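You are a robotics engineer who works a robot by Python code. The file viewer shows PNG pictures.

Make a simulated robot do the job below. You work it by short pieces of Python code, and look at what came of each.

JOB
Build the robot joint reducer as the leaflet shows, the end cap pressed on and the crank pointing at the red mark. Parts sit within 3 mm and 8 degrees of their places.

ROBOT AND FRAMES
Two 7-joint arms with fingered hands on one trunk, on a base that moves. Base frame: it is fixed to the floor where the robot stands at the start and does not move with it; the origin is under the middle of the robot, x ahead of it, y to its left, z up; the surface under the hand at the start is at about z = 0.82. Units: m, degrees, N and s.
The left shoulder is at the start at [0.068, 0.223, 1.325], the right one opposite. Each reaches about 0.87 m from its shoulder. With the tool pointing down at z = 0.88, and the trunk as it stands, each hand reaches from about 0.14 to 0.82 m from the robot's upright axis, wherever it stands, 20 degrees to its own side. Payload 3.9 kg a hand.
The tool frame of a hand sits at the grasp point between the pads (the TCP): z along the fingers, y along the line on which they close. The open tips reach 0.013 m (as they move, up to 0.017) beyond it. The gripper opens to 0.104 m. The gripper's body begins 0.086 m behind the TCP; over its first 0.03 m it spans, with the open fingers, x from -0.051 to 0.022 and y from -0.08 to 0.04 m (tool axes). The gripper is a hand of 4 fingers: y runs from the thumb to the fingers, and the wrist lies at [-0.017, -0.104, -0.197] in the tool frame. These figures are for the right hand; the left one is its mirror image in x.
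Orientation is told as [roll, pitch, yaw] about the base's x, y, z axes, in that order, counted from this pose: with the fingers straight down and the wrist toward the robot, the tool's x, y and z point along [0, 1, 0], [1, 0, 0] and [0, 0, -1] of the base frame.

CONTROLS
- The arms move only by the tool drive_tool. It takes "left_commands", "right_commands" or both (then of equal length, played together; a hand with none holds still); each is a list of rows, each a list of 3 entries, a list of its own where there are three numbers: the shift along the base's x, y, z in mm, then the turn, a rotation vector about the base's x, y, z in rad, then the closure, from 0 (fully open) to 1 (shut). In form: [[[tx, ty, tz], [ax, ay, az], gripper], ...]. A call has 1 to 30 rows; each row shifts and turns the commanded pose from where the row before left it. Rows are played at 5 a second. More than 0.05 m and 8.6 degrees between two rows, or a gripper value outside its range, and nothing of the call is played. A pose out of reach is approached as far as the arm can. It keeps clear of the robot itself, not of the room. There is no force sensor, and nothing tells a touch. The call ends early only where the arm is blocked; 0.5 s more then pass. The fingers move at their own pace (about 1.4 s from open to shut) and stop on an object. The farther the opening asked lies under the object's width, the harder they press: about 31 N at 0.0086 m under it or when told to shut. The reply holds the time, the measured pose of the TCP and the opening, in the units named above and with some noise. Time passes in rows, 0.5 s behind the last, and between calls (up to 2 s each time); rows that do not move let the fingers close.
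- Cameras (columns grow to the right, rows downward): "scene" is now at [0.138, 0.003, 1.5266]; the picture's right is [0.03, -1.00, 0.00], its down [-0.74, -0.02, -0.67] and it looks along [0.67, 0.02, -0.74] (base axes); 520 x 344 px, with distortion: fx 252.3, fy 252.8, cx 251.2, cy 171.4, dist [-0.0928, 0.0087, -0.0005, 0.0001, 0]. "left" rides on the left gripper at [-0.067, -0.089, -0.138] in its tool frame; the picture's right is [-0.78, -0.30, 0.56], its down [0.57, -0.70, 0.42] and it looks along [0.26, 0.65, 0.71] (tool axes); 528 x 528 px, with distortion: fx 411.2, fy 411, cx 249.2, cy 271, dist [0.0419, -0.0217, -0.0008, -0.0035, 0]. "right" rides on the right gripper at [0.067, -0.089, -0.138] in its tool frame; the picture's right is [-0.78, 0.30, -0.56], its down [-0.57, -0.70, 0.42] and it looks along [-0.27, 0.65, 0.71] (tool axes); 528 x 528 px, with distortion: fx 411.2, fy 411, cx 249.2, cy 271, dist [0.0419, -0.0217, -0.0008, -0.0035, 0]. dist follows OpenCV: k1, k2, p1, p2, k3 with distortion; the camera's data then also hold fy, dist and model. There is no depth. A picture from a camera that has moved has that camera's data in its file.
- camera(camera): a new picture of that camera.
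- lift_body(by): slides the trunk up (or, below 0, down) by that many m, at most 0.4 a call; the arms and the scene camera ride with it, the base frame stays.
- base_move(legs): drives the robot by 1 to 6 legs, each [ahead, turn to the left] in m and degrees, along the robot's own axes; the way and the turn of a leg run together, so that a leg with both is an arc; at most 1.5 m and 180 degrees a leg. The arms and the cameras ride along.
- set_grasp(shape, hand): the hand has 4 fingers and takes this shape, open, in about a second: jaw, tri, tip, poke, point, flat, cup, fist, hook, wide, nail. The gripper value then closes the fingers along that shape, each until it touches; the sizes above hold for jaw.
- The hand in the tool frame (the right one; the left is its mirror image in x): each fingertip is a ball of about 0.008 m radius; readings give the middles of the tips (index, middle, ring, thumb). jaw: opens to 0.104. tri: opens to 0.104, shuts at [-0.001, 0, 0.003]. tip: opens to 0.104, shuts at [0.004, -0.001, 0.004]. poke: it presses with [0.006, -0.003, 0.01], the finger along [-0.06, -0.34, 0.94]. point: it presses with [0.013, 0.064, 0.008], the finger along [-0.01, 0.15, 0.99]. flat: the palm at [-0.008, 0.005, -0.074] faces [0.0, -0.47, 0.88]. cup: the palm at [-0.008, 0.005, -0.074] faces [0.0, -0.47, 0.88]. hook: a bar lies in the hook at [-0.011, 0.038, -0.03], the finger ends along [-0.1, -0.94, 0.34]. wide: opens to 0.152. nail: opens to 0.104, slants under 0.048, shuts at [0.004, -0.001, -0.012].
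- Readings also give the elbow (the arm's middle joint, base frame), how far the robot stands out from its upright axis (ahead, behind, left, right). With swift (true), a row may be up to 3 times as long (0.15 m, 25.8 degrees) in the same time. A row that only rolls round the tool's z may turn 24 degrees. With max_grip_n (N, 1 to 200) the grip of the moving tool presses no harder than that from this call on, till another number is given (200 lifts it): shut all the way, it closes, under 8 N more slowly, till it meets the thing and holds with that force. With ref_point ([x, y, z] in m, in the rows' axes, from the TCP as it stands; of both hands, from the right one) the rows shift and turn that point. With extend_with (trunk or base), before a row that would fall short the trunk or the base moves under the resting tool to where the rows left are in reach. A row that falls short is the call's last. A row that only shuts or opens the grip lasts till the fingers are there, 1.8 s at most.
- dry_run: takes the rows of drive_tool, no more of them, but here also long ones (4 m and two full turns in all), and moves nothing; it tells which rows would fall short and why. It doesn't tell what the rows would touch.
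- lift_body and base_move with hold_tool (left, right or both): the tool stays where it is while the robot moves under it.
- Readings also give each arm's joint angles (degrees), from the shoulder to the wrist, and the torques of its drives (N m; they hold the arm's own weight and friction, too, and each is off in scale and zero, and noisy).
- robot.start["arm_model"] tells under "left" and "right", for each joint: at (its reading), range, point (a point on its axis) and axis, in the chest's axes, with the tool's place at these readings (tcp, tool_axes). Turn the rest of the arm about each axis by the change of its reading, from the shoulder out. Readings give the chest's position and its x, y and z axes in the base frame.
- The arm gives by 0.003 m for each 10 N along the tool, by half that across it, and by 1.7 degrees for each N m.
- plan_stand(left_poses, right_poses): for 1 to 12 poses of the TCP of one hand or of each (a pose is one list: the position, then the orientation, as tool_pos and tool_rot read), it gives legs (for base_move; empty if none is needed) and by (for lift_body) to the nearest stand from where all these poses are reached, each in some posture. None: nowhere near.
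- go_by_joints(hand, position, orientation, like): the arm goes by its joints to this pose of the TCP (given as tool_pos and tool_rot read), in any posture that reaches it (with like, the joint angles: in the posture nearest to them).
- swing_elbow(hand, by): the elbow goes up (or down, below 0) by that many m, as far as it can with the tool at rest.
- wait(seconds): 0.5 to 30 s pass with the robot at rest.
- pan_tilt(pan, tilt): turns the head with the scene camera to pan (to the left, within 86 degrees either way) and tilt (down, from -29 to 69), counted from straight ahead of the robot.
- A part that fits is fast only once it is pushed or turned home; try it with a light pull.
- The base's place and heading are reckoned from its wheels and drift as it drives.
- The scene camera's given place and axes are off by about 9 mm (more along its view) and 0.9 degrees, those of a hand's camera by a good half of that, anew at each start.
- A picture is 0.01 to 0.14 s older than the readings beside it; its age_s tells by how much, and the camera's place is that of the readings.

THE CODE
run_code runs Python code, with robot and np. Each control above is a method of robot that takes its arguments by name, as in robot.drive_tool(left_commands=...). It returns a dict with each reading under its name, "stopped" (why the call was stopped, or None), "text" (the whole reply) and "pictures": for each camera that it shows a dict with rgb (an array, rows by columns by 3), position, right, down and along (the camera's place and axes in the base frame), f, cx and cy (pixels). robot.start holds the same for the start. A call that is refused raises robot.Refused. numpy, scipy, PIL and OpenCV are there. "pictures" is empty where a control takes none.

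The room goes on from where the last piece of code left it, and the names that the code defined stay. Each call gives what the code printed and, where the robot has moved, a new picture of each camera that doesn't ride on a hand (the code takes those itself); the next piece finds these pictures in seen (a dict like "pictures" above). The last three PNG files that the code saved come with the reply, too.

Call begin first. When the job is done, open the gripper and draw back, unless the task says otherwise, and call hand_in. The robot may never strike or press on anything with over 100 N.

Request:
begin()

```text
The code runs in /workdir/runs/start0.
time: 0.0
left_tool_pos: [0.4544, 0.5297, 1.1316]
left_tool_rot: [0.0, 0.0, 0.0]
left_gripper_width: 0.1037
left_shape: jaw
left_fingertips: [[-0.0121, 0.0586, 0.0029], [0.0105, 0.0596, 0.004], [0.0345, 0.0597, 0.0001], [0.0001, -0.0611, 0.0012]]
left_joint angles: [-4.5, 46.2, 34.0, 116.2, 55.9, -90.7, -2.6]
left_joint torques: [5.77, 11.09, 6.12, 3.79, -0.49, 0.62, 0.1]
left_elbow: [0.075, 0.4439, 1.1358]
right_tool_pos: [0.5011, -0.315, 1.1341]
right_tool_rot: [0.0, -0.1, 0.0]
right_gripper_width: 0.1037
right_shape: jaw
right_fingertips: [[0.0118, 0.0592, 0.0031], [-0.011, 0.0601, 0.0046], [-0.0353, 0.0599, -0.0007], [-0.0004, -0.0602, 0.001]]
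right_joint angles: [7.4, 38.7, 4.0, 133.3, 34.4, -97.9, 24.8]
right_joint torques: [9.65, 6.34, 5.59, 4.83, -0.78, 0.69, 0.08]
right_elbow: [0.1366, -0.4058, 1.1073]
trunk travel left (down, up): [-0.777, 0.163]
robot x, y, heading: [-0.0001, 0.0014, -0.3]
stands out: [0.579, 0.235, 0.581, 0.48]
chest position: [0.0012, 0.0014, 1.3251]
chest axes: [[1.0, 0.0, -0.0001], [0.0, 1.0, -0.0001], [0.0001, 0.0001, 1.0]]
head pan, tilt: [1.9, 47.6]
at 0 s; pictures: scene
```

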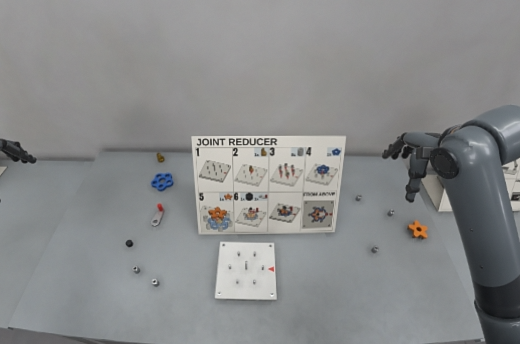

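```python
import numpy as np, cv2
from PIL import Image
print(robot.start.keys())
p=robot.start['pictures']['scene']
print({k:v for k,v in p.items() if k!='rgb'})
print(robot.start['arm_model'])
im=Image.fromarray(p['rgb']).resize((520*3,344*3),Image.LANCZOS); im.save('s.png')
Image.fromarray(p['rgb']).crop((185,130,355,310)).resize((170*7,180*7),Image.LANCZOS).save('l.png')
```

```text
dict_keys(['stopped', 'text', 'time', 'left_tool_pos', 'left_tool_rot', 'left_gripper_width', 'left_shape', 'left_fingertips', 'left_joint angles', 'left_joint torques', 'left_elbow', 'right_tool_pos', 'right_tool_rot', 'right_gripper_width', 'right_shape', 'right_fingertips', 'right_joint angles', 'right_joint torques', 'right_elbow', 'trunk travel left (down, up)', 'robot x, y, heading', 'stands out', 'chest position', 'chest axes', 'head pan, tilt', 'pictures', 'arm_model'])
{'position': array([0.138 , 0.003 , 1.5266]), 'right': array([ 3.330e-02, -9.994e-01,  1.000e-04]), 'down': array([-0.7383, -0.0247, -0.674 ]), 'along': array([ 0.6737,  0.0224, -0.7387]), 'f': 252.3, 'cx': 251.2, 'cy': 171.4, 'fy': 252.8, 'dist': array([-0.0928,  0.0087, -0.0005,  0.0001,  0.    ]), 'model': 'radial', 'age_s': 0.104}
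{'left': {'at': [-4.52, 46.24, 34.03, 116.22, 55.86, -90.67, -2.63], 'range': [[-66.0, 170.0], [-23.0, 147.0], [-147.0, 147.0], [2.0, 144.0], [-164.0, 164.0], [-115.0, 115.0], [-172.0, 172.0]], 'point': [[0.0698, 0.1535, 0.0001], [0.0682, 0.2229, 0.0002], [0.0622, 0.2855, -0.0596], [0.0735, 0.4437, -0.1889], [0.1691, 0.4733, -0.1363], [0.3501, 0.5455, 0.0035], [0.3832, 0.5455, -0.0405]], 'axis': [[0.0, -0.9553, -0.2956], [0.9969, 0.0233, -0.0752], [0.0689, -0.7215, 0.689], [0.5262, -0.5605, -0.6395], [-0.7908, -0.046, -0.6103], [0.0365, -0.9989, 0.028], [-0.6017, 0.0004, 0.7987]], 'slides': [False, False, False, False, False, False, False], 'tcp': [0.4545, 0.5286, -0.1931], 'tool_axes': [[0.0001, 1.0, -0.0004], [1.0, -0.0001, -0.0002], [-0.0002, -0.0004, -1.0]]}, 'right': {'at': [7.43, 38.7, 4.02, 133.28, 34.37, -97.93, 24.76], 'range': [[-66.0, 170.0], [-23.0, 147.0], [-147.0, 147.0], [2.0, 144.0], [-164.0, 164.0], [-115.0, 115.0], [-172.0, 172.0]], 'point': [[0.0698, -0.1536, 0.0001], [0.0725, -0.2231, 0.0002], [0.0829, -0.2771, -0.0668], [0.1367, -0.4037, -0.2183], [0.2287, -0.3723, -0.1606], [0.3965, -0.3321, 0.0059], [0.4296, -0.3321, -0.0381]], 'axis': [[0.0, -0.9554, 0.2955], [-0.9916, -0.0382, -0.1236], [0.1203, -0.6229, -0.773], [-0.1169, -0.7822, 0.612], [0.6352, 0.4148, 0.6515], [0.3345, -0.9081, 0.252], [0.6019, 0.0, -0.7986]], 'slides': [False, False, False, False, False, False, False], 'tcp': [0.5009, -0.3153, -0.1907], 'tool_axes': [[0.0, 1.0, 0.0], [1.0, 0.0, 0.0], [0.0, 0.0, -1.0]]}}
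at 0 s; pictures: s.png, l.png
```

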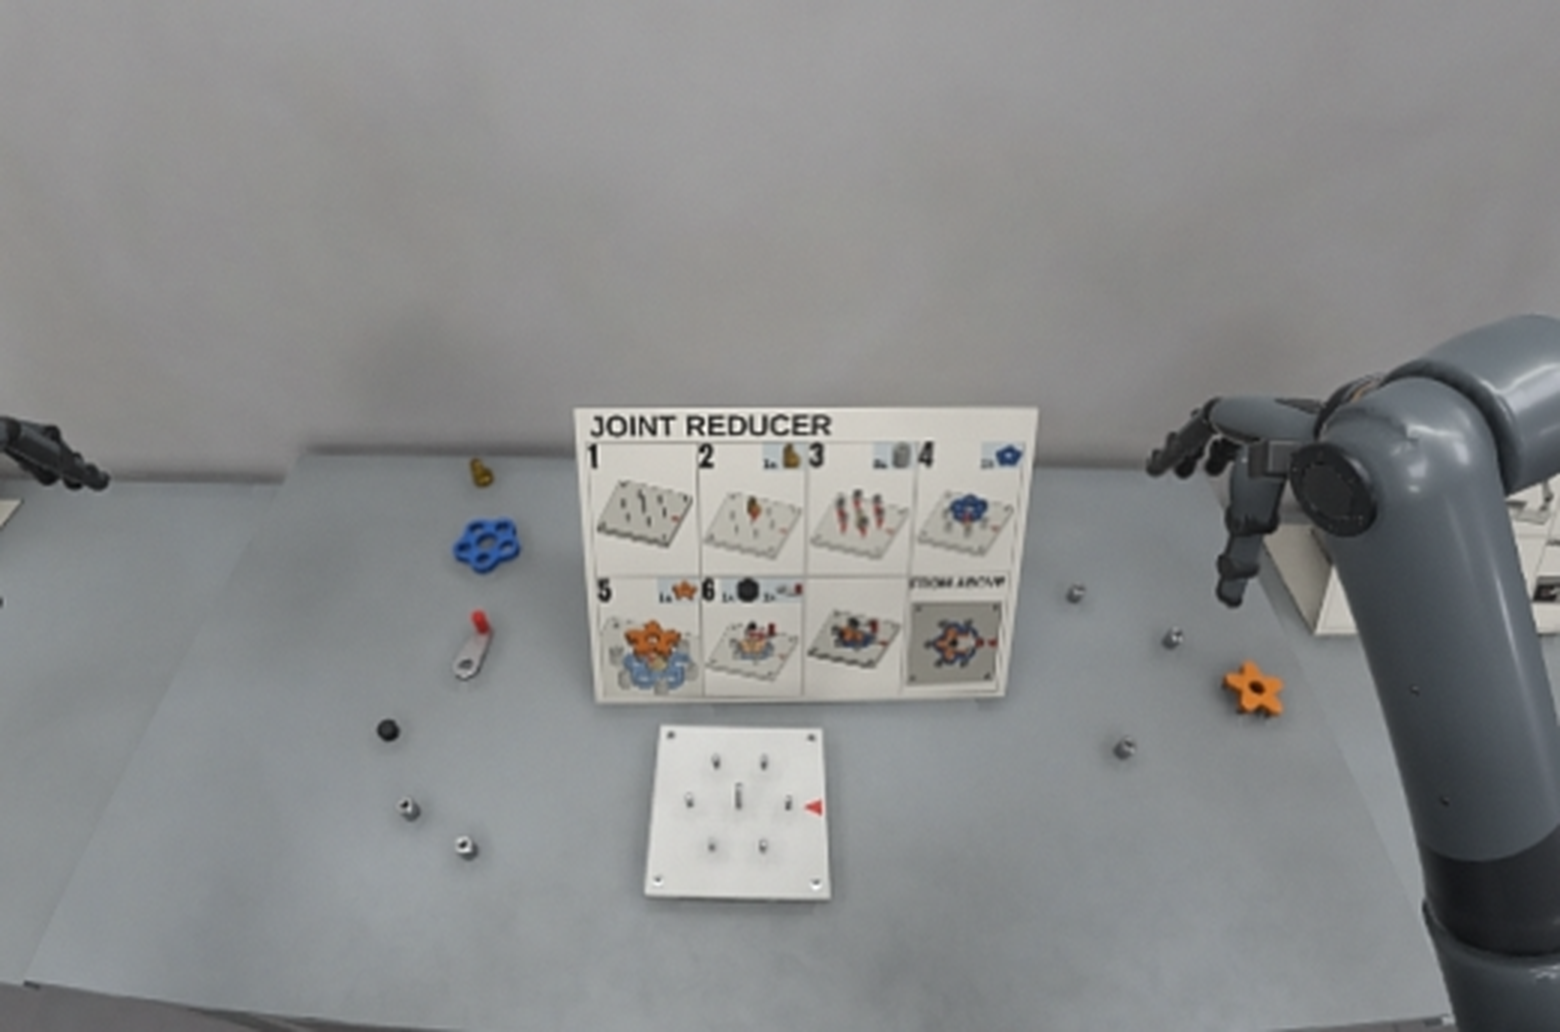

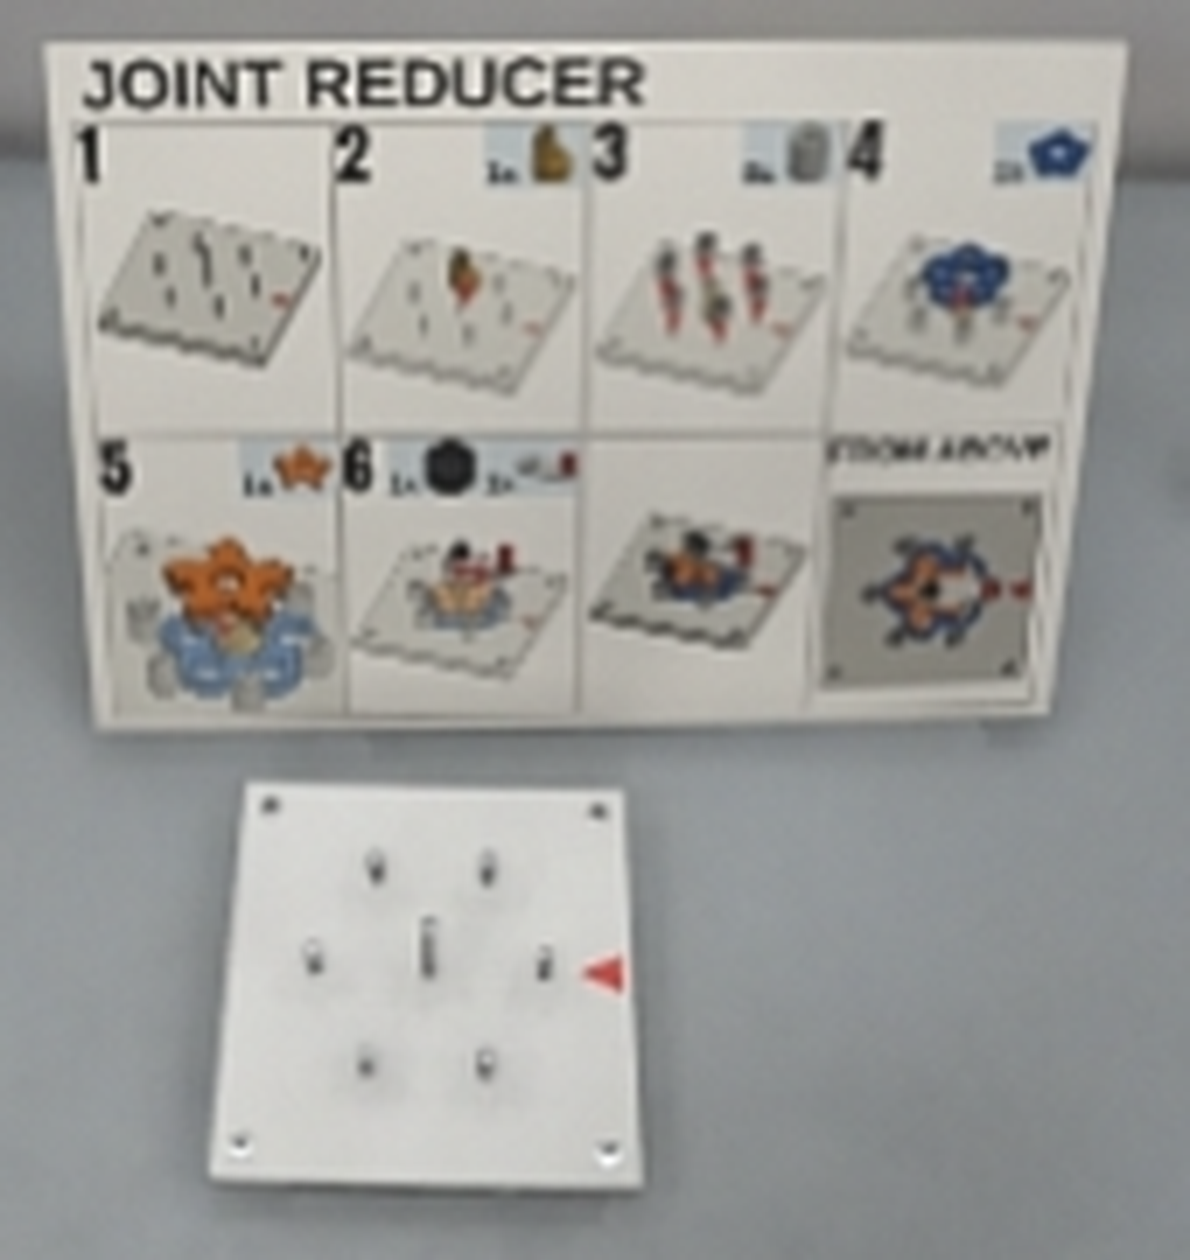

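```python
from scipy.spatial.transform import Rotation as Rot
import pickle, time
R0=np.array([[0,1,0],[1,0,0],[0,0,-1.]]).T
def rpy2R(r): return Rot.from_euler('xyz',r,degrees=True).as_matrix()@R0
def R2rpy(R): return Rot.from_matrix(R@R0.T).as_euler('xyz',degrees=True)
def Kof(p): return np.array([[p['f'],0,p['cx']],[0,p.get('fy',p['f']),p['cy']],[0,0,1.]])
def camR(p):
    M=np.array([p['right'],p['down'],p['along']]).T
    u,s,vt=np.linalg.svd(M); return u@vt
def ray(p,uv):
    uv=np.array(uv,float).reshape(-1,1,2)
    n=cv2.undistortPointsIter(uv,Kof(p),np.array(p['dist'],float),None,None,(3,50,1e-9)).reshape(-1,2)
    d=np.c_[n,np.ones(len(n))]@camR(p).T
    return d/np.linalg.norm(d,axis=1,keepdims=True)
def onz(p,uv,z):
    d=ray(p,uv); o=np.array(p['position']); return o+d*((z-o[2])/d[:,2])[:,None]
def proj(p,X):
    X=np.array(X,float).reshape(-1,3); Xc=(X-p['position'])@camR(p)
    return cv2.projectPoints(Xc,np.zeros(3),np.zeros(3),Kof(p),np.array(p['dist'],float))[0].reshape(-1,2)
def save(p,name,box=None,s=2):
    a=p['rgb'] if isinstance(p,dict) else p
    im=Image.fromarray(a)
    if box: im=im.crop(box)
    im.resize((int(im.width*s),int(im.height*s)),Image.LANCZOS).save(name)
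PICS=[]
def cam(c):
    r=robot.camera(camera=c); p=r['pictures'][c]; p['r']={k:v for k,v in r.items() if k not in('pictures','text')}; p['name']=c
    PICS.append(p); p['id']=len(PICS)-1
    global last; last=r
    return p
ps=robot.start['pictures']['scene']
for n,uv in dict(cam=(481,474),disc=(487,545),crank=(467,667),cap=(388,730),r1=(408,808),r2=(465,847),r3=(1075,593),r4=(1173,638),r5=(1125,747),star=(1254,690),c=(738,805),c1=(660,725),c2=(822,729),c3=(831,897),c4=(645,895),l1=(597,702),l2=(1005,696)).items():
    print(n,onz(ps,np.array(uv)/3,0.83).round(3))
pl=cam('left'); pr=cam('right'); save(pl,'a.png'); save(pr,'b.png')
print(last['text'])
print({k:v for k,v in pl.items() if k not in('rgb','r')})
```

```text
cam [[0.833 0.388 0.83 ]]
disc [[0.712 0.346 0.83 ]]
crank [[0.543 0.323 0.83 ]]
cap [[0.465 0.385 0.83 ]]
r1 [[0.387 0.338 0.83 ]]
r2 [[0.355 0.273 0.83 ]]
r3 [[ 0.662 -0.352  0.83 ]]
r4 [[ 0.602 -0.45   0.83 ]]
r5 [[ 0.472 -0.357  0.83 ]]
star [[ 0.537 -0.52   0.83 ]]
c [[0.406 0.026 0.83 ]]
c1 [[0.485 0.108 0.83 ]]
c2 [[ 0.486 -0.054  0.83 ]]
c3 [[ 0.327 -0.058  0.83 ]]
c4 [[0.323 0.104 0.83 ]]
l1 [[0.508 0.176 0.83 ]]
l2 [[ 0.528 -0.245  0.83 ]]
taken
{'position': array([0.3661, 0.4628, 1.2689]), 'right': array([-0.2955, -0.776 , -0.5573]), 'down': array([-0.701 ,  0.5724, -0.4254]), 'along': array([ 0.649 ,  0.2649, -0.7131]), 'f': 411.2, 'cx': 249.2, 'cy': 271.0, 'fy': 411.0, 'dist': array([ 0.0419, -0.0217, -0.0008, -0.0035,  0.    ]), 'model': 'radial', 'age_s': 0.11, 'name': 'left', 'id': 0}
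at 0 s; pictures: a.png, b.png
```

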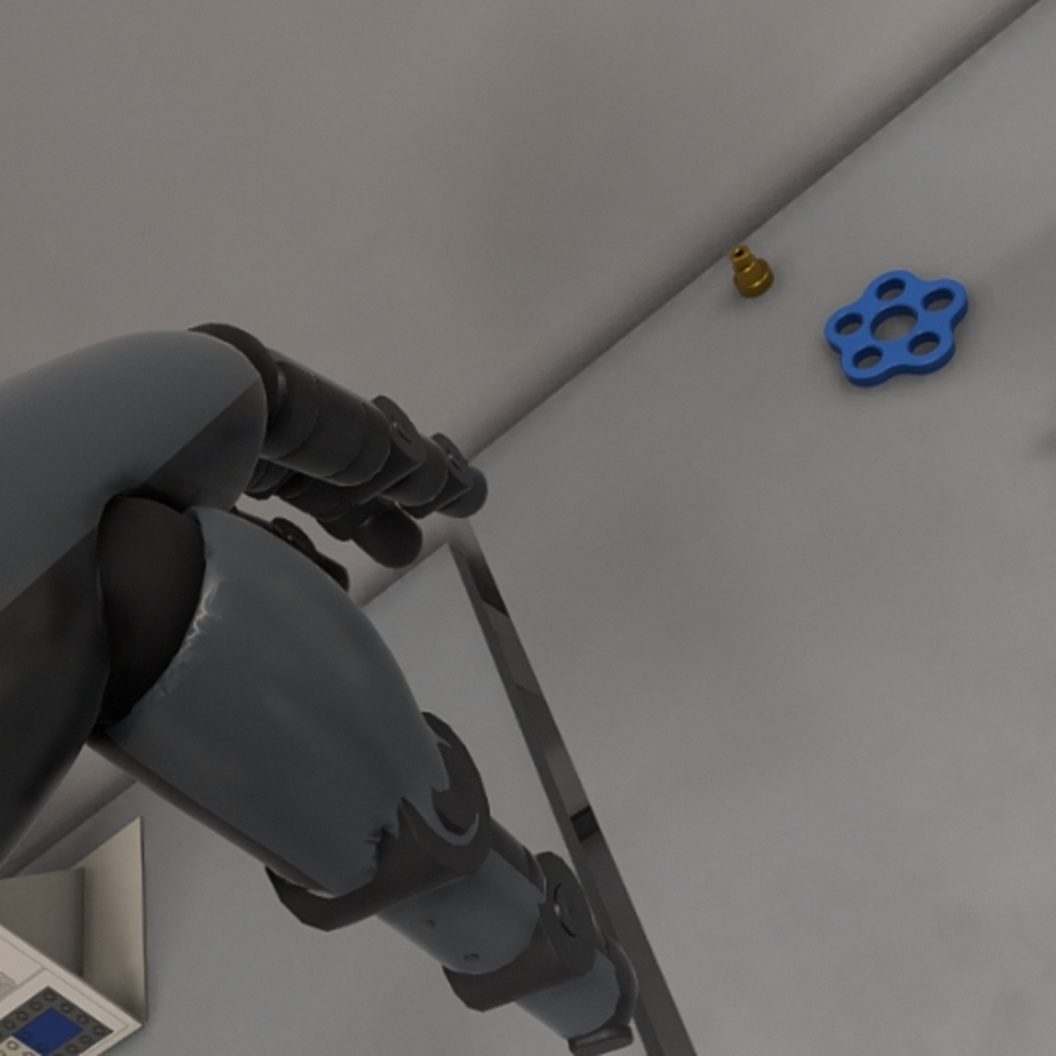

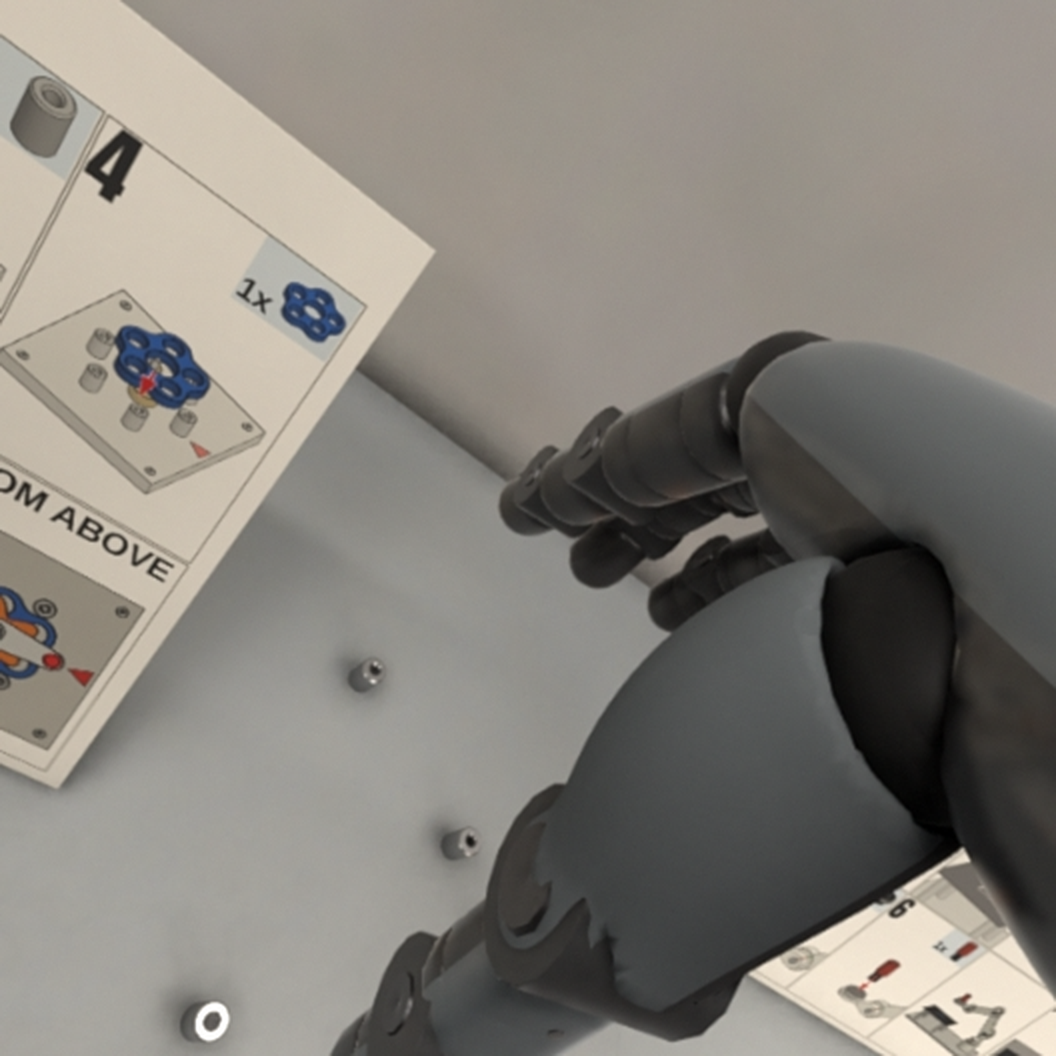

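```python
def tri(obs):
    A=np.zeros((3,3));b=np.zeros(3)
    L=[]
    for p,uv in obs:
        d=ray(p,uv)[0];o=np.array(p['position']);M=np.eye(3)-np.outer(d,d);A+=M;b+=M@o;L.append((M,o))
    X=np.linalg.solve(A,b)
    return X,[round(float(np.linalg.norm(M@(X-o)))*1000,1) for M,o in L]
print(tri([(ps,np.array((1038,408))/3),(pr,(435/2,250/2))]))
print(tri([(ps,np.array((1005,696))/3),(pr,(58/2,788/2))]))
print(tri([(ps,np.array((1075,593))/3),(pr,(368/2,675/2))]))
print(tri([(ps,np.array((1173,638))/3),(pr,(461/2,843/2))]))
print(tri([(ps,np.array((1125,747))/3),(pr,(207/2,1021/2))]))
print(tri([(ps,np.array((487,543))/3),(pl,(895/2,324/2))]))
print(last)
```

```text
(array([ 0.69939265, -0.24906476,  1.07146983]), [0.8, 0.8])
(array([ 0.53226953, -0.25469031,  0.81244439]), [6.3, 6.3])
(array([ 0.68938526, -0.37635293,  0.78686536]), [5.8, 5.8])
(array([ 0.60977486, -0.46695801,  0.81400896]), [7.4, 7.4])
(array([ 0.47160042, -0.36826872,  0.82222795]), [8.1, 8.1])
(array([0.70032787, 0.33811661, 0.84843146]), [0.5, 0.5])
{'stopped': None, 'text': 'taken', 'taken': '', 'pictures': {'right': {'position': array([ 0.411 , -0.2479,  1.2723]), 'right': array([ 0.2962, -0.775 ,  0.5583]), 'down': array([-0.7007, -0.5735, -0.4244]), 'along': array([ 0.6491, -0.2655, -0.7129]), 'f': 411.2, 'cx': 249.2, 'cy': 271.0, 'fy': 411.0, 'dist': array([ 0.0419, -0.0217, -0.0008, -0.0035,  0.    ]), 'model': 'radial', 'age_s': 0.121, 'rgb': array([[[207, 195, 179],
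        [209, 197, 180],
        [208, 196, 180],
        ...,
        [158, 151, 145],
        [158, 152, 144],
        [158, 153, 144]],

       [[208, 196, 180],
        [209, 197, 181],
        [207, 196, 179],
        ...,
        [159, 152, 145],
        [158, 151, 144],
        [158, 152, 144]],

       [[208, 197, 181],
        [208, 197, 181],
        [208, 197, 181],
        ...,
        [158, 151, 145],
        [157, 150, 144],
        [158, 151, 145]],

       ...,

       [[166, 165, 157],
        [166, 163, 157],
        [166, 163, 157],
        ...,
        [248, 235, 216],
        [247, 234, 215],
        [248, 234, 215]],

       [[166, 164, 158],
        [166, 163, 157],
        [168, 165, 159],
        ...,
        [247, 233, 215],
        [247, 234, 214],
        [248, 235, 215]],

       [[166, 164, 158],
        [166, 164, 157],
        [168, 165, 158],
        ...,
        [248, 235, 216],
        [249, 236, 216],
        [249, 237, 216]]], shape=(528, 528, 3), dtype=uint8), 'r': {'stopped': None, 'taken': ''}, 'name': 'right', 'id': 1}}}
at 0 s; pictures: none, as the robot has not moved
```

```python
S=dict(robot.start)
GR={'left':0.0,'right':0.0}
def upd(r):
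    global S
    if 'left_tool_pos' in r: S=r
    if r.get('stopped'): print('STOPPED:',r['stopped'])
    return r
def pose(h): return np.array(S[h+'_tool_pos']), rpy2R(S[h+'_tool_rot'])
def st(h):
    print(h,np.round(S[h+'_tool_pos'],4),S[h+'_tool_rot'],'w',S[h+'_gripper_width'],'q',S[h+'_joint angles'],'t',S['time'])
CMD={h:pose(h) for h in('left','right')}
def rows_to(p0,Ra,p1,Rb,g,step=0.03,astep=6,nmin=1):
    d=(np.array(p1)-p0); rv=Rot.from_matrix(Rb@Ra.T).as_rotvec()
    n=int(max(nmin,np.ceil(np.linalg.norm(d)/step),np.ceil(np.degrees(np.linalg.norm(rv))/astep)))
    return [[(d/n*1000).tolist(),(rv/n).tolist(),float(g)] for _ in range(n)]
def drive(h,rows,**kw):
    for i in range(0,len(rows),30):
        r=upd(robot.drive_tool(**{h+'_commands':rows[i:i+30]},**kw))
        if r.get('stopped'): break
    return r
def mv(h,pos=None,rpy=None,g=None,step=0.03,astep=6,R=None,**kw):
    p0,Ra=pose(h)
    if g is not None: GR[h]=g
    p1=p0 if pos is None else np.array(pos,float)
    Rb=R if R is not None else (Ra if rpy is None else rpy2R(rpy))
    return drive(h,rows_to(p0,Ra,p1,Rb,GR[h],step,astep),**kw)
def dry(h,pos,rpy):
    p0,Ra=pose(h)
    r=robot.dry_run(**{h+'_commands':rows_to(p0,Ra,np.array(pos,float),rpy2R(rpy),GR[h],0.2,30)})
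    print(r['text'])
dry('right',[0.42,-0.14,1.10],[0,0,0])
r=mv('right',[0.42,-0.14,1.10],[0,0,0]); print(r['text']); print(r['pictures'].keys())
p=cam('right'); save(p,'a.png')
```

```text
every row is in reach
right fingertips at the last pose, as now bent (base frame): [[0.479, -0.128, 1.097], [0.48, -0.151, 1.096], [0.479, -0.175, 1.1], [0.36, -0.14, 1.099]]
time: 2.0
left_tool_pos: [0.4548, 0.5298, 1.1313]
left_tool_rot: [0.0, 0.0, 0.0]
left_gripper_width: 0.1037
left_shape: jaw
left_fingertips: [[-0.0121, 0.0586, 0.0029], [0.0105, 0.0596, 0.004], [0.0345, 0.0597, 0.0001], [0.0001, -0.0611, 0.0012]]
left_joint angles: [-4.5, 46.2, 34.0, 116.2, 55.8, -90.6, -2.7]
left_joint torques: [5.75, 10.74, 6.7, 3.68, -0.52, 0.66, 0.09]
left_elbow: [0.075, 0.4439, 1.1358]
right_tool_pos: [0.4191, -0.1406, 1.0993]
right_tool_rot: [0.0, -0.1, 0.0]
right_gripper_width: 0.1037
right_shape: jaw
right_fingertips: [[0.0118, 0.0592, 0.0031], [-0.011, 0.0601, 0.0046], [-0.0353, 0.0595, 0.0004], [-0.0004, -0.0602, 0.001]]
right_joint angles: [2.0, 10.1, -29.6, 143.8, -10.1, -108.5, 27.2]
right_joint torques: [7.52, -1.8, 1.69, 5.97, -0.64, 0.55, 0.05]
right_elbow: [0.1065, -0.2591, 1.0383]
right joints allow a turn about the tool's z of: [30.0, -260.0]
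trunk travel left (down, up): [-0.777, 0.163]
robot x, y, heading: [-0.0001, 0.0014, -0.3]
stands out: [0.533, 0.235, 0.581, 0.331]
chest position: [0.0014, 0.0014, 1.3254]
chest axes: [[1.0, 0.0, -0.0003], [0.0, 1.0, -0.0001], [0.0003, 0.0001, 1.0]]
head pan, tilt: [1.9, 47.6]
dict_keys([])
at 2 s; pictures: scene, a.png
```

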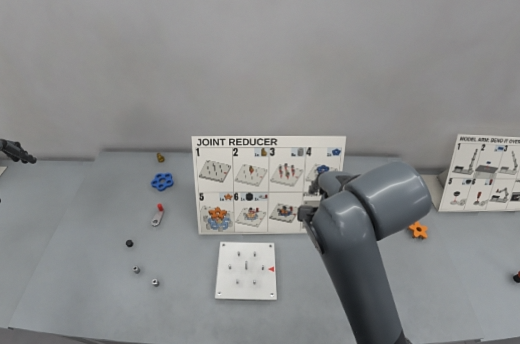

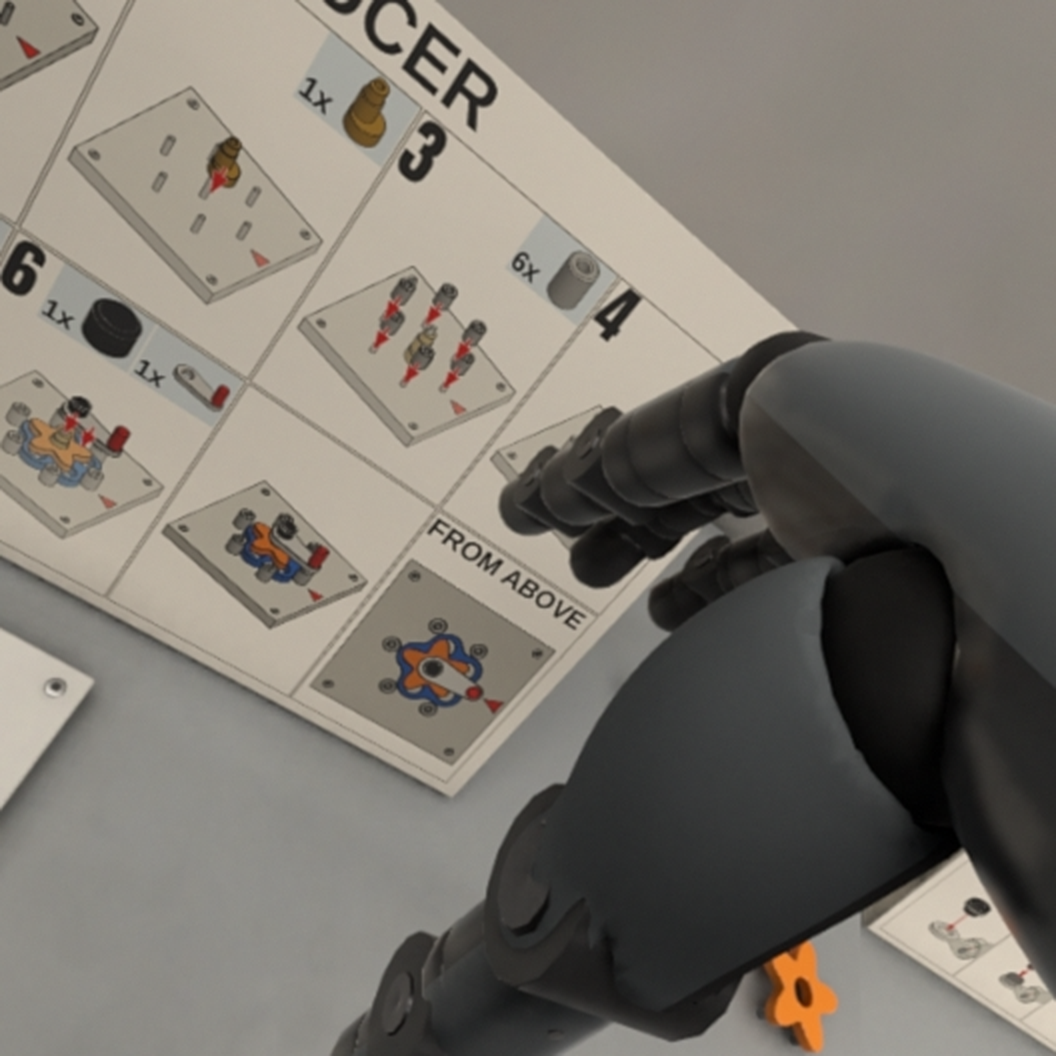

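```python
def rect(p,O,U,V,w,h,res):
    nu,nv=int(w/res),int(h/res)
    uu,vv=np.meshgrid(np.arange(nu)*res,np.arange(nv)*res)
    X=np.array(O)+uu[...,None]*np.array(U)+vv[...,None]*np.array(V)
    Xc=(X.reshape(-1,3)-p['position'])@camR(p)
    x=Xc[:,0]/Xc[:,2];y=Xc[:,1]/Xc[:,2];k1,k2,p1,p2,k3=p['dist'];r2=x*x+y*y
    f=1+k1*r2+k2*r2*r2
    xd=x*f+2*p1*x*y+p2*(r2+2*x*x); yd=y*f+p1*(r2+2*y*y)+2*p2*x*y
    u=(xd*p['f']+p['cx']); v=(yd*p['fy']+p['cy'])
    u[(Xc[:,2]<0.01)|(r2>2.5)]=-10
    return cv2.remap(p['rgb'],u.reshape(nv,nu).astype('f4'),v.reshape(nv,nu).astype('f4'),cv2.INTER_CUBIC)
Lo=np.array([0.68,0.19,1.07]);LU=np.array([0.045,-1,0]);LU/=np.linalg.norm(LU);LV=np.array([-0.167,-0.0075,-0.25]);LV/=np.linalg.norm(LV)
dry('right',[0.47,-0.2,0.97],[0,0,0])
mv('right',[0.47,-0.2,0.97],[0,0,0]); st('right')
p=cam('right'); save(p,'a.png')
save(rect(p,Lo+LU*0.15+LV*0.1,LU,LV,0.32,0.22,0.00025),'b.png',s=1)
```

```text
every row is in reach
right fingertips at the last pose, as now bent (base frame): [[0.53, -0.188, 0.967], [0.531, -0.211, 0.966], [0.531, -0.235, 0.97], [0.411, -0.2, 0.969]]
right [ 0.4719 -0.1999  0.9716] [0.0, 0.0, 0.0] w 0.1038 q [-8.4, 16.1, -20.1, 127.6, -1.9, -79.8, 23.8] t 3.7
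at 4 s; pictures: scene, a.png, b.png
```

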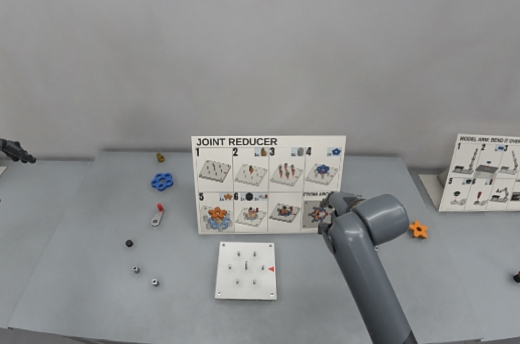

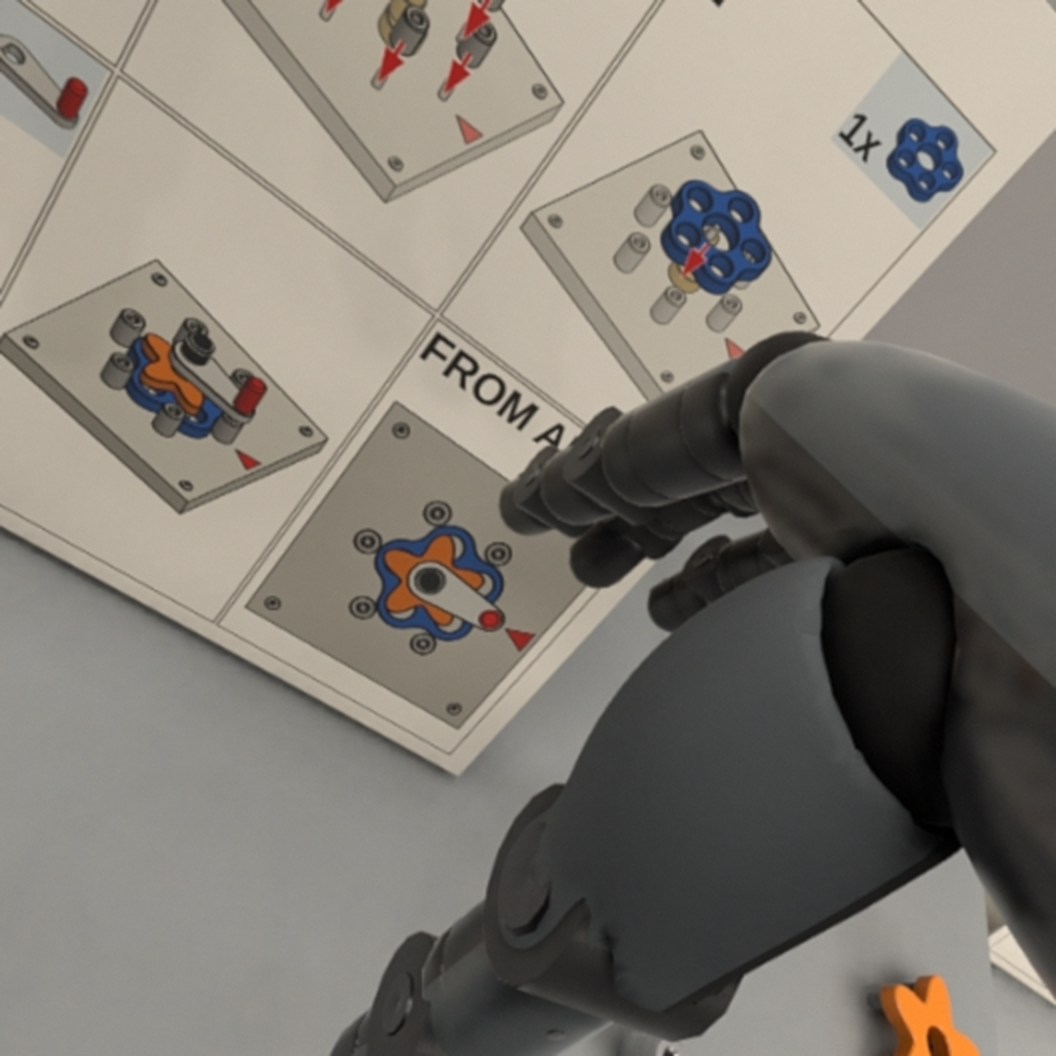

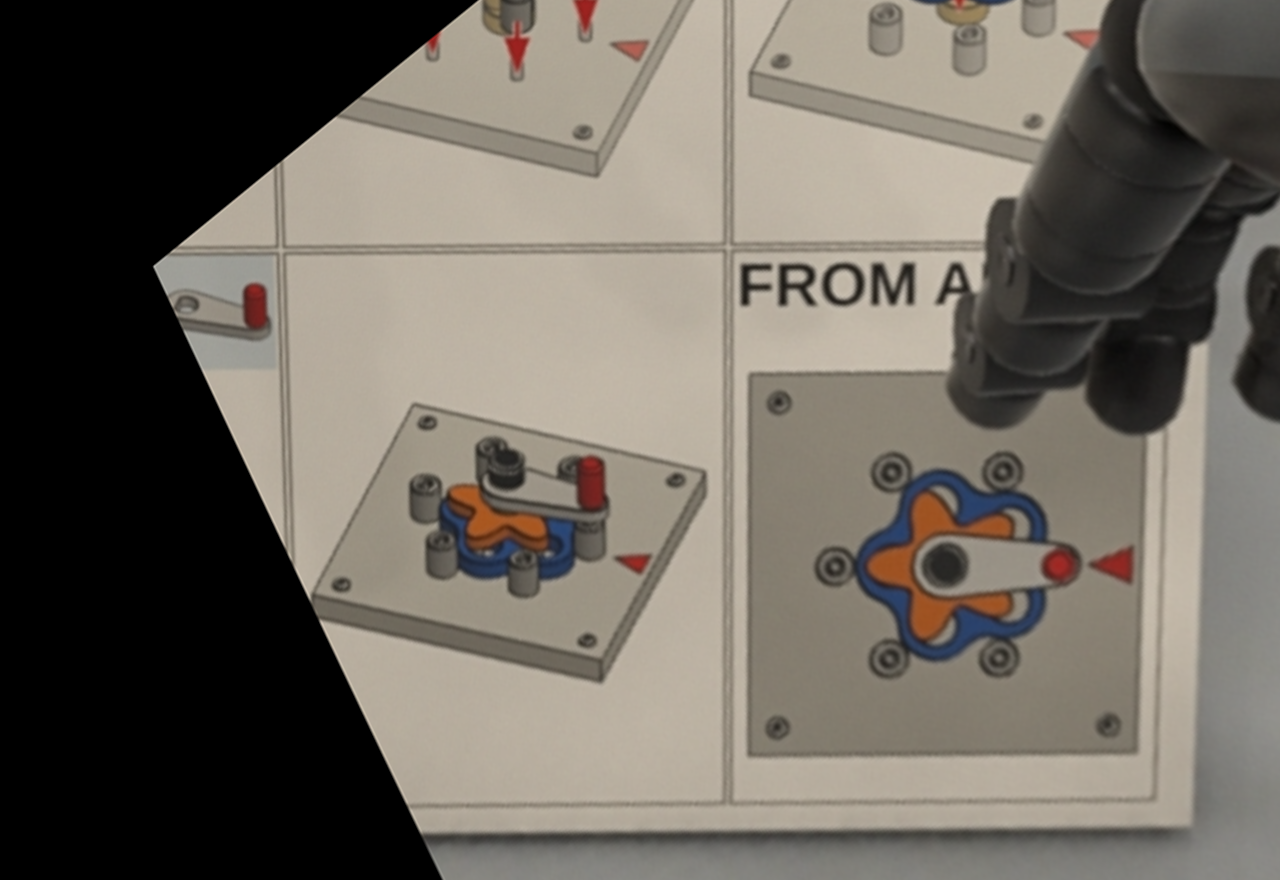

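```python
save(rect(p,Lo+LU*0.33+LV*0.185,LU,LV,0.115,0.11,0.0001),'c.png',s=1)
dry('right',[0.47,0.02,0.97],[0,0,20])
mv('right',[0.48,0.0,0.97],[0,0,15]); st('right')
p=cam('right'); save(p,'a.png')
save(rect(p,Lo+LU*0.0+LV*0.08,LU,LV,0.25,0.24,0.0002),'b.png',s=1)
```

```text
every row is in reach
right fingertips at the last pose, as now bent (base frame): [[0.52, 0.052, 0.966], [0.529, 0.03, 0.965], [0.537, 0.008, 0.969], [0.413, 0.0, 0.968]]
right [0.4821 0.0019 0.9677] [-0.3, 0.3, 15.2] w 0.1038 q [10.4, 12.6, -45.6, 114.4, -5.4, -82.2, 36.3] t 5.7
at 6 s; pictures: scene, c.png, a.png, b.png
```

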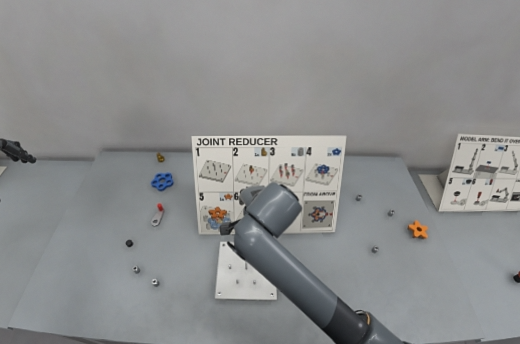

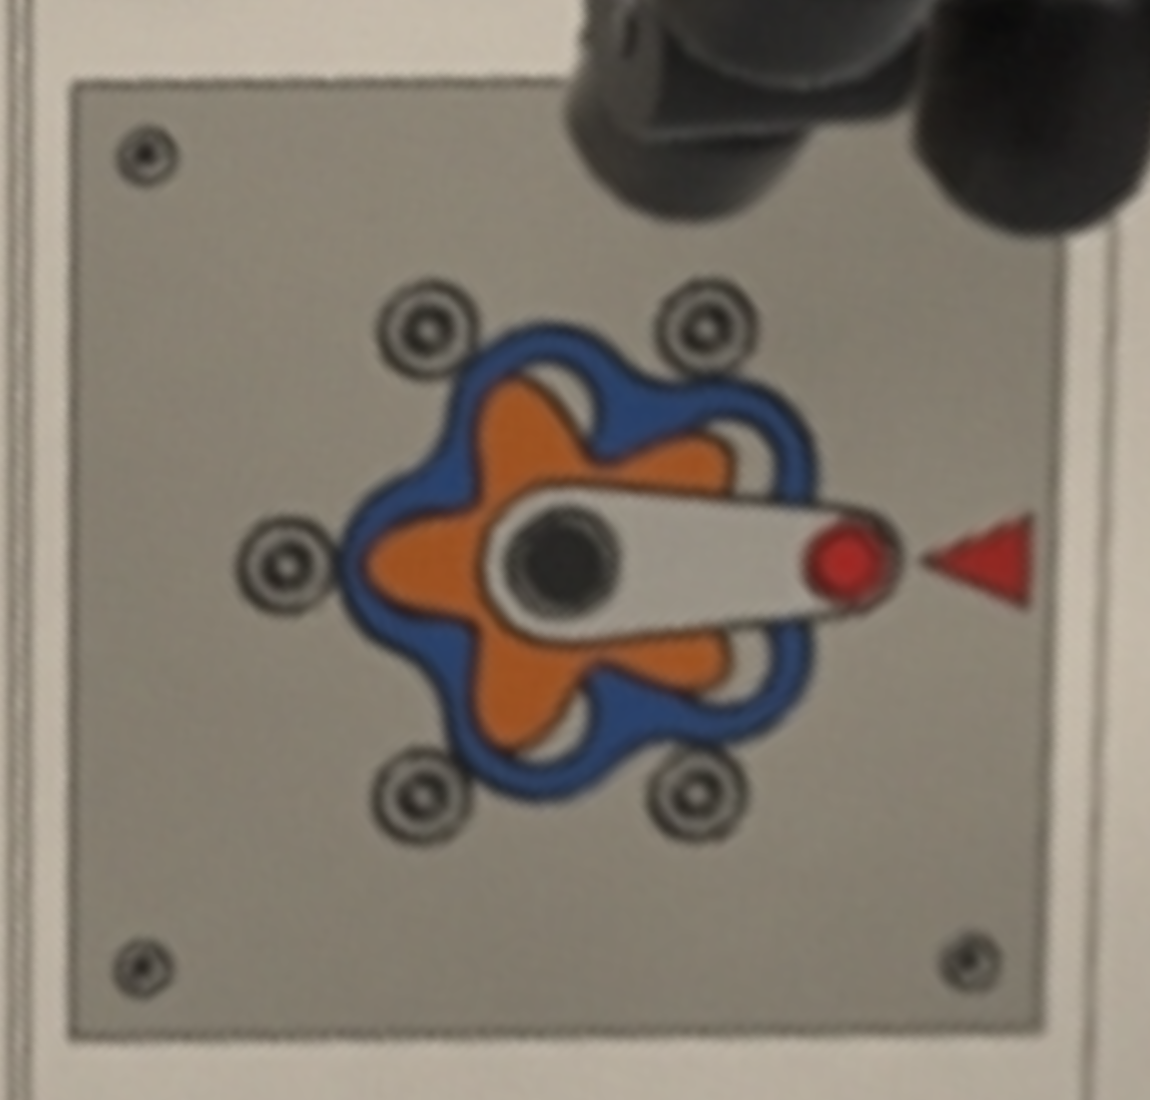

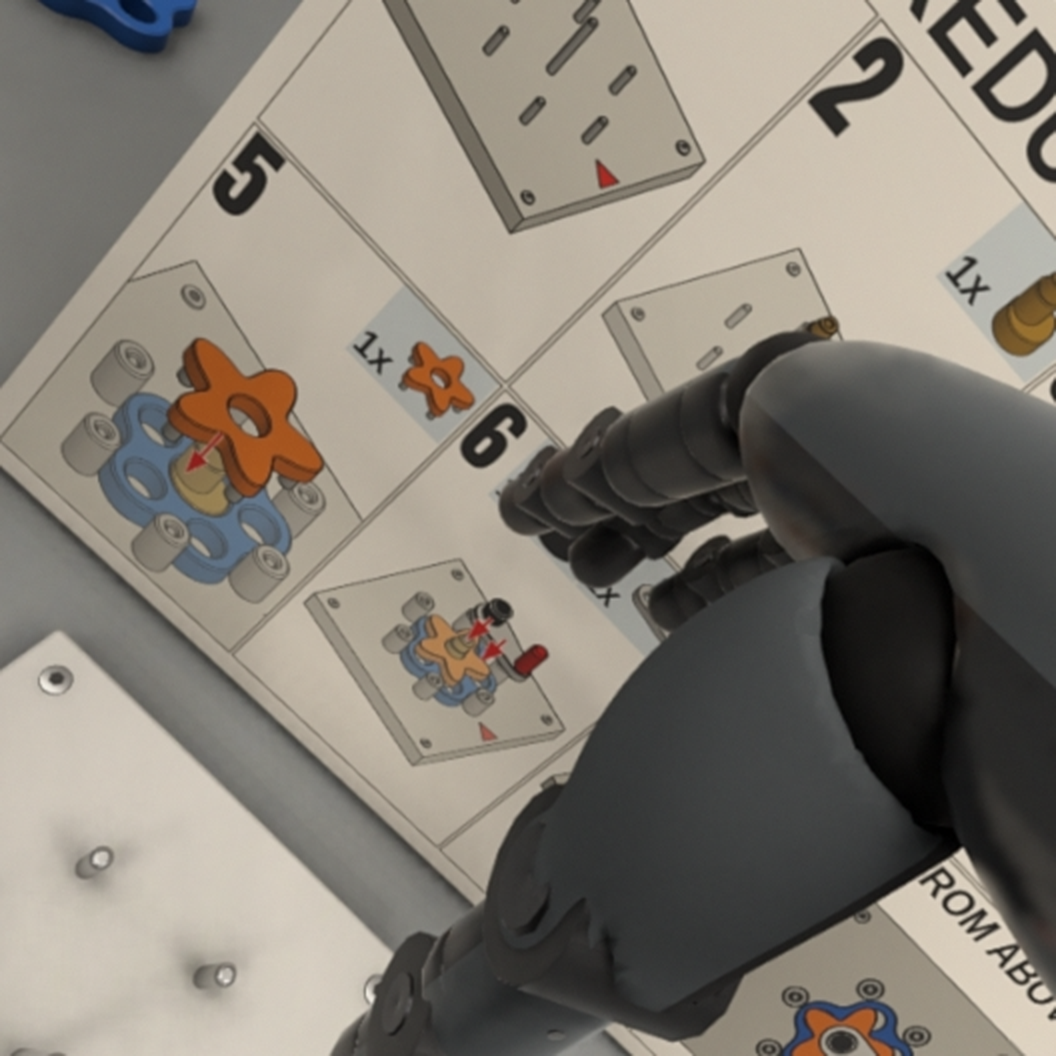

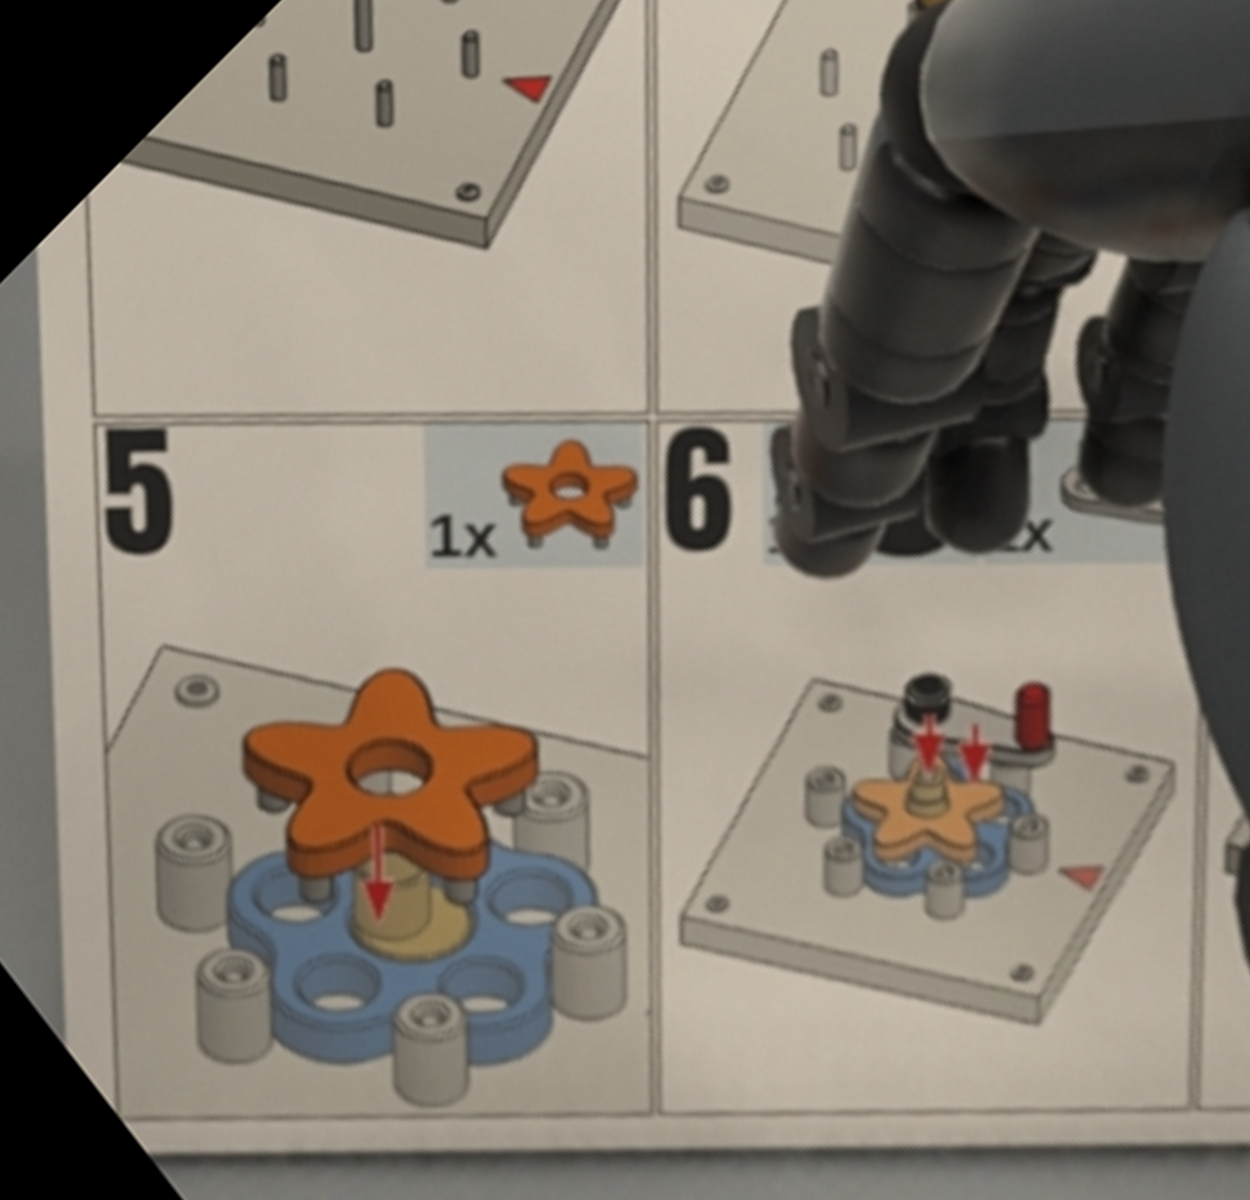

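```python
def shot(h):
    upd(robot.wait(seconds=0.5))
    p=cam(h); p['tcp'],p['R']=pose(h); p['tips']=np.array(S[h+'_fingertips']); p['q']=S[h+'_joint angles']; p['w']=S[h+'_gripper_width']; p['base']=S['robot x, y, heading']
    return p
mv('right',[0.44,-0.03,1.05],[0,0,15])
p=shot('right'); save(p,'a.png')
for tgt in [([0.33,-0.06,0.93],[0,0,0]),([0.34,-0.06,0.93],[0,0,20]),([0.38,-0.09,0.93],[0,0,45]),([0.42,-0.09,0.93],[0,0,70])]:
    dry('right',*tgt)
```

```text
every row is in reach
right fingertips at the last pose, as now bent (base frame): [[0.389, -0.048, 0.93], [0.39, -0.071, 0.929], [0.39, -0.095, 0.933], [0.27, -0.061, 0.932]]
every row is in reach
right fingertips at the last pose, as now bent (base frame): [[0.391, -0.029, 0.93], [0.4, -0.05, 0.929], [0.408, -0.073, 0.933], [0.284, -0.081, 0.932]]
every row is in reach
right fingertips at the last pose, as now bent (base frame): [[0.413, -0.04, 0.93], [0.43, -0.056, 0.929], [0.447, -0.073, 0.933], [0.338, -0.133, 0.932]]
every row is in reach
right fingertips at the last pose, as now bent (base frame): [[0.429, -0.031, 0.93], [0.451, -0.038, 0.929], [0.473, -0.046, 0.933], [0.4, -0.147, 0.932]]
at 7 s; pictures: scene, a.png
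```

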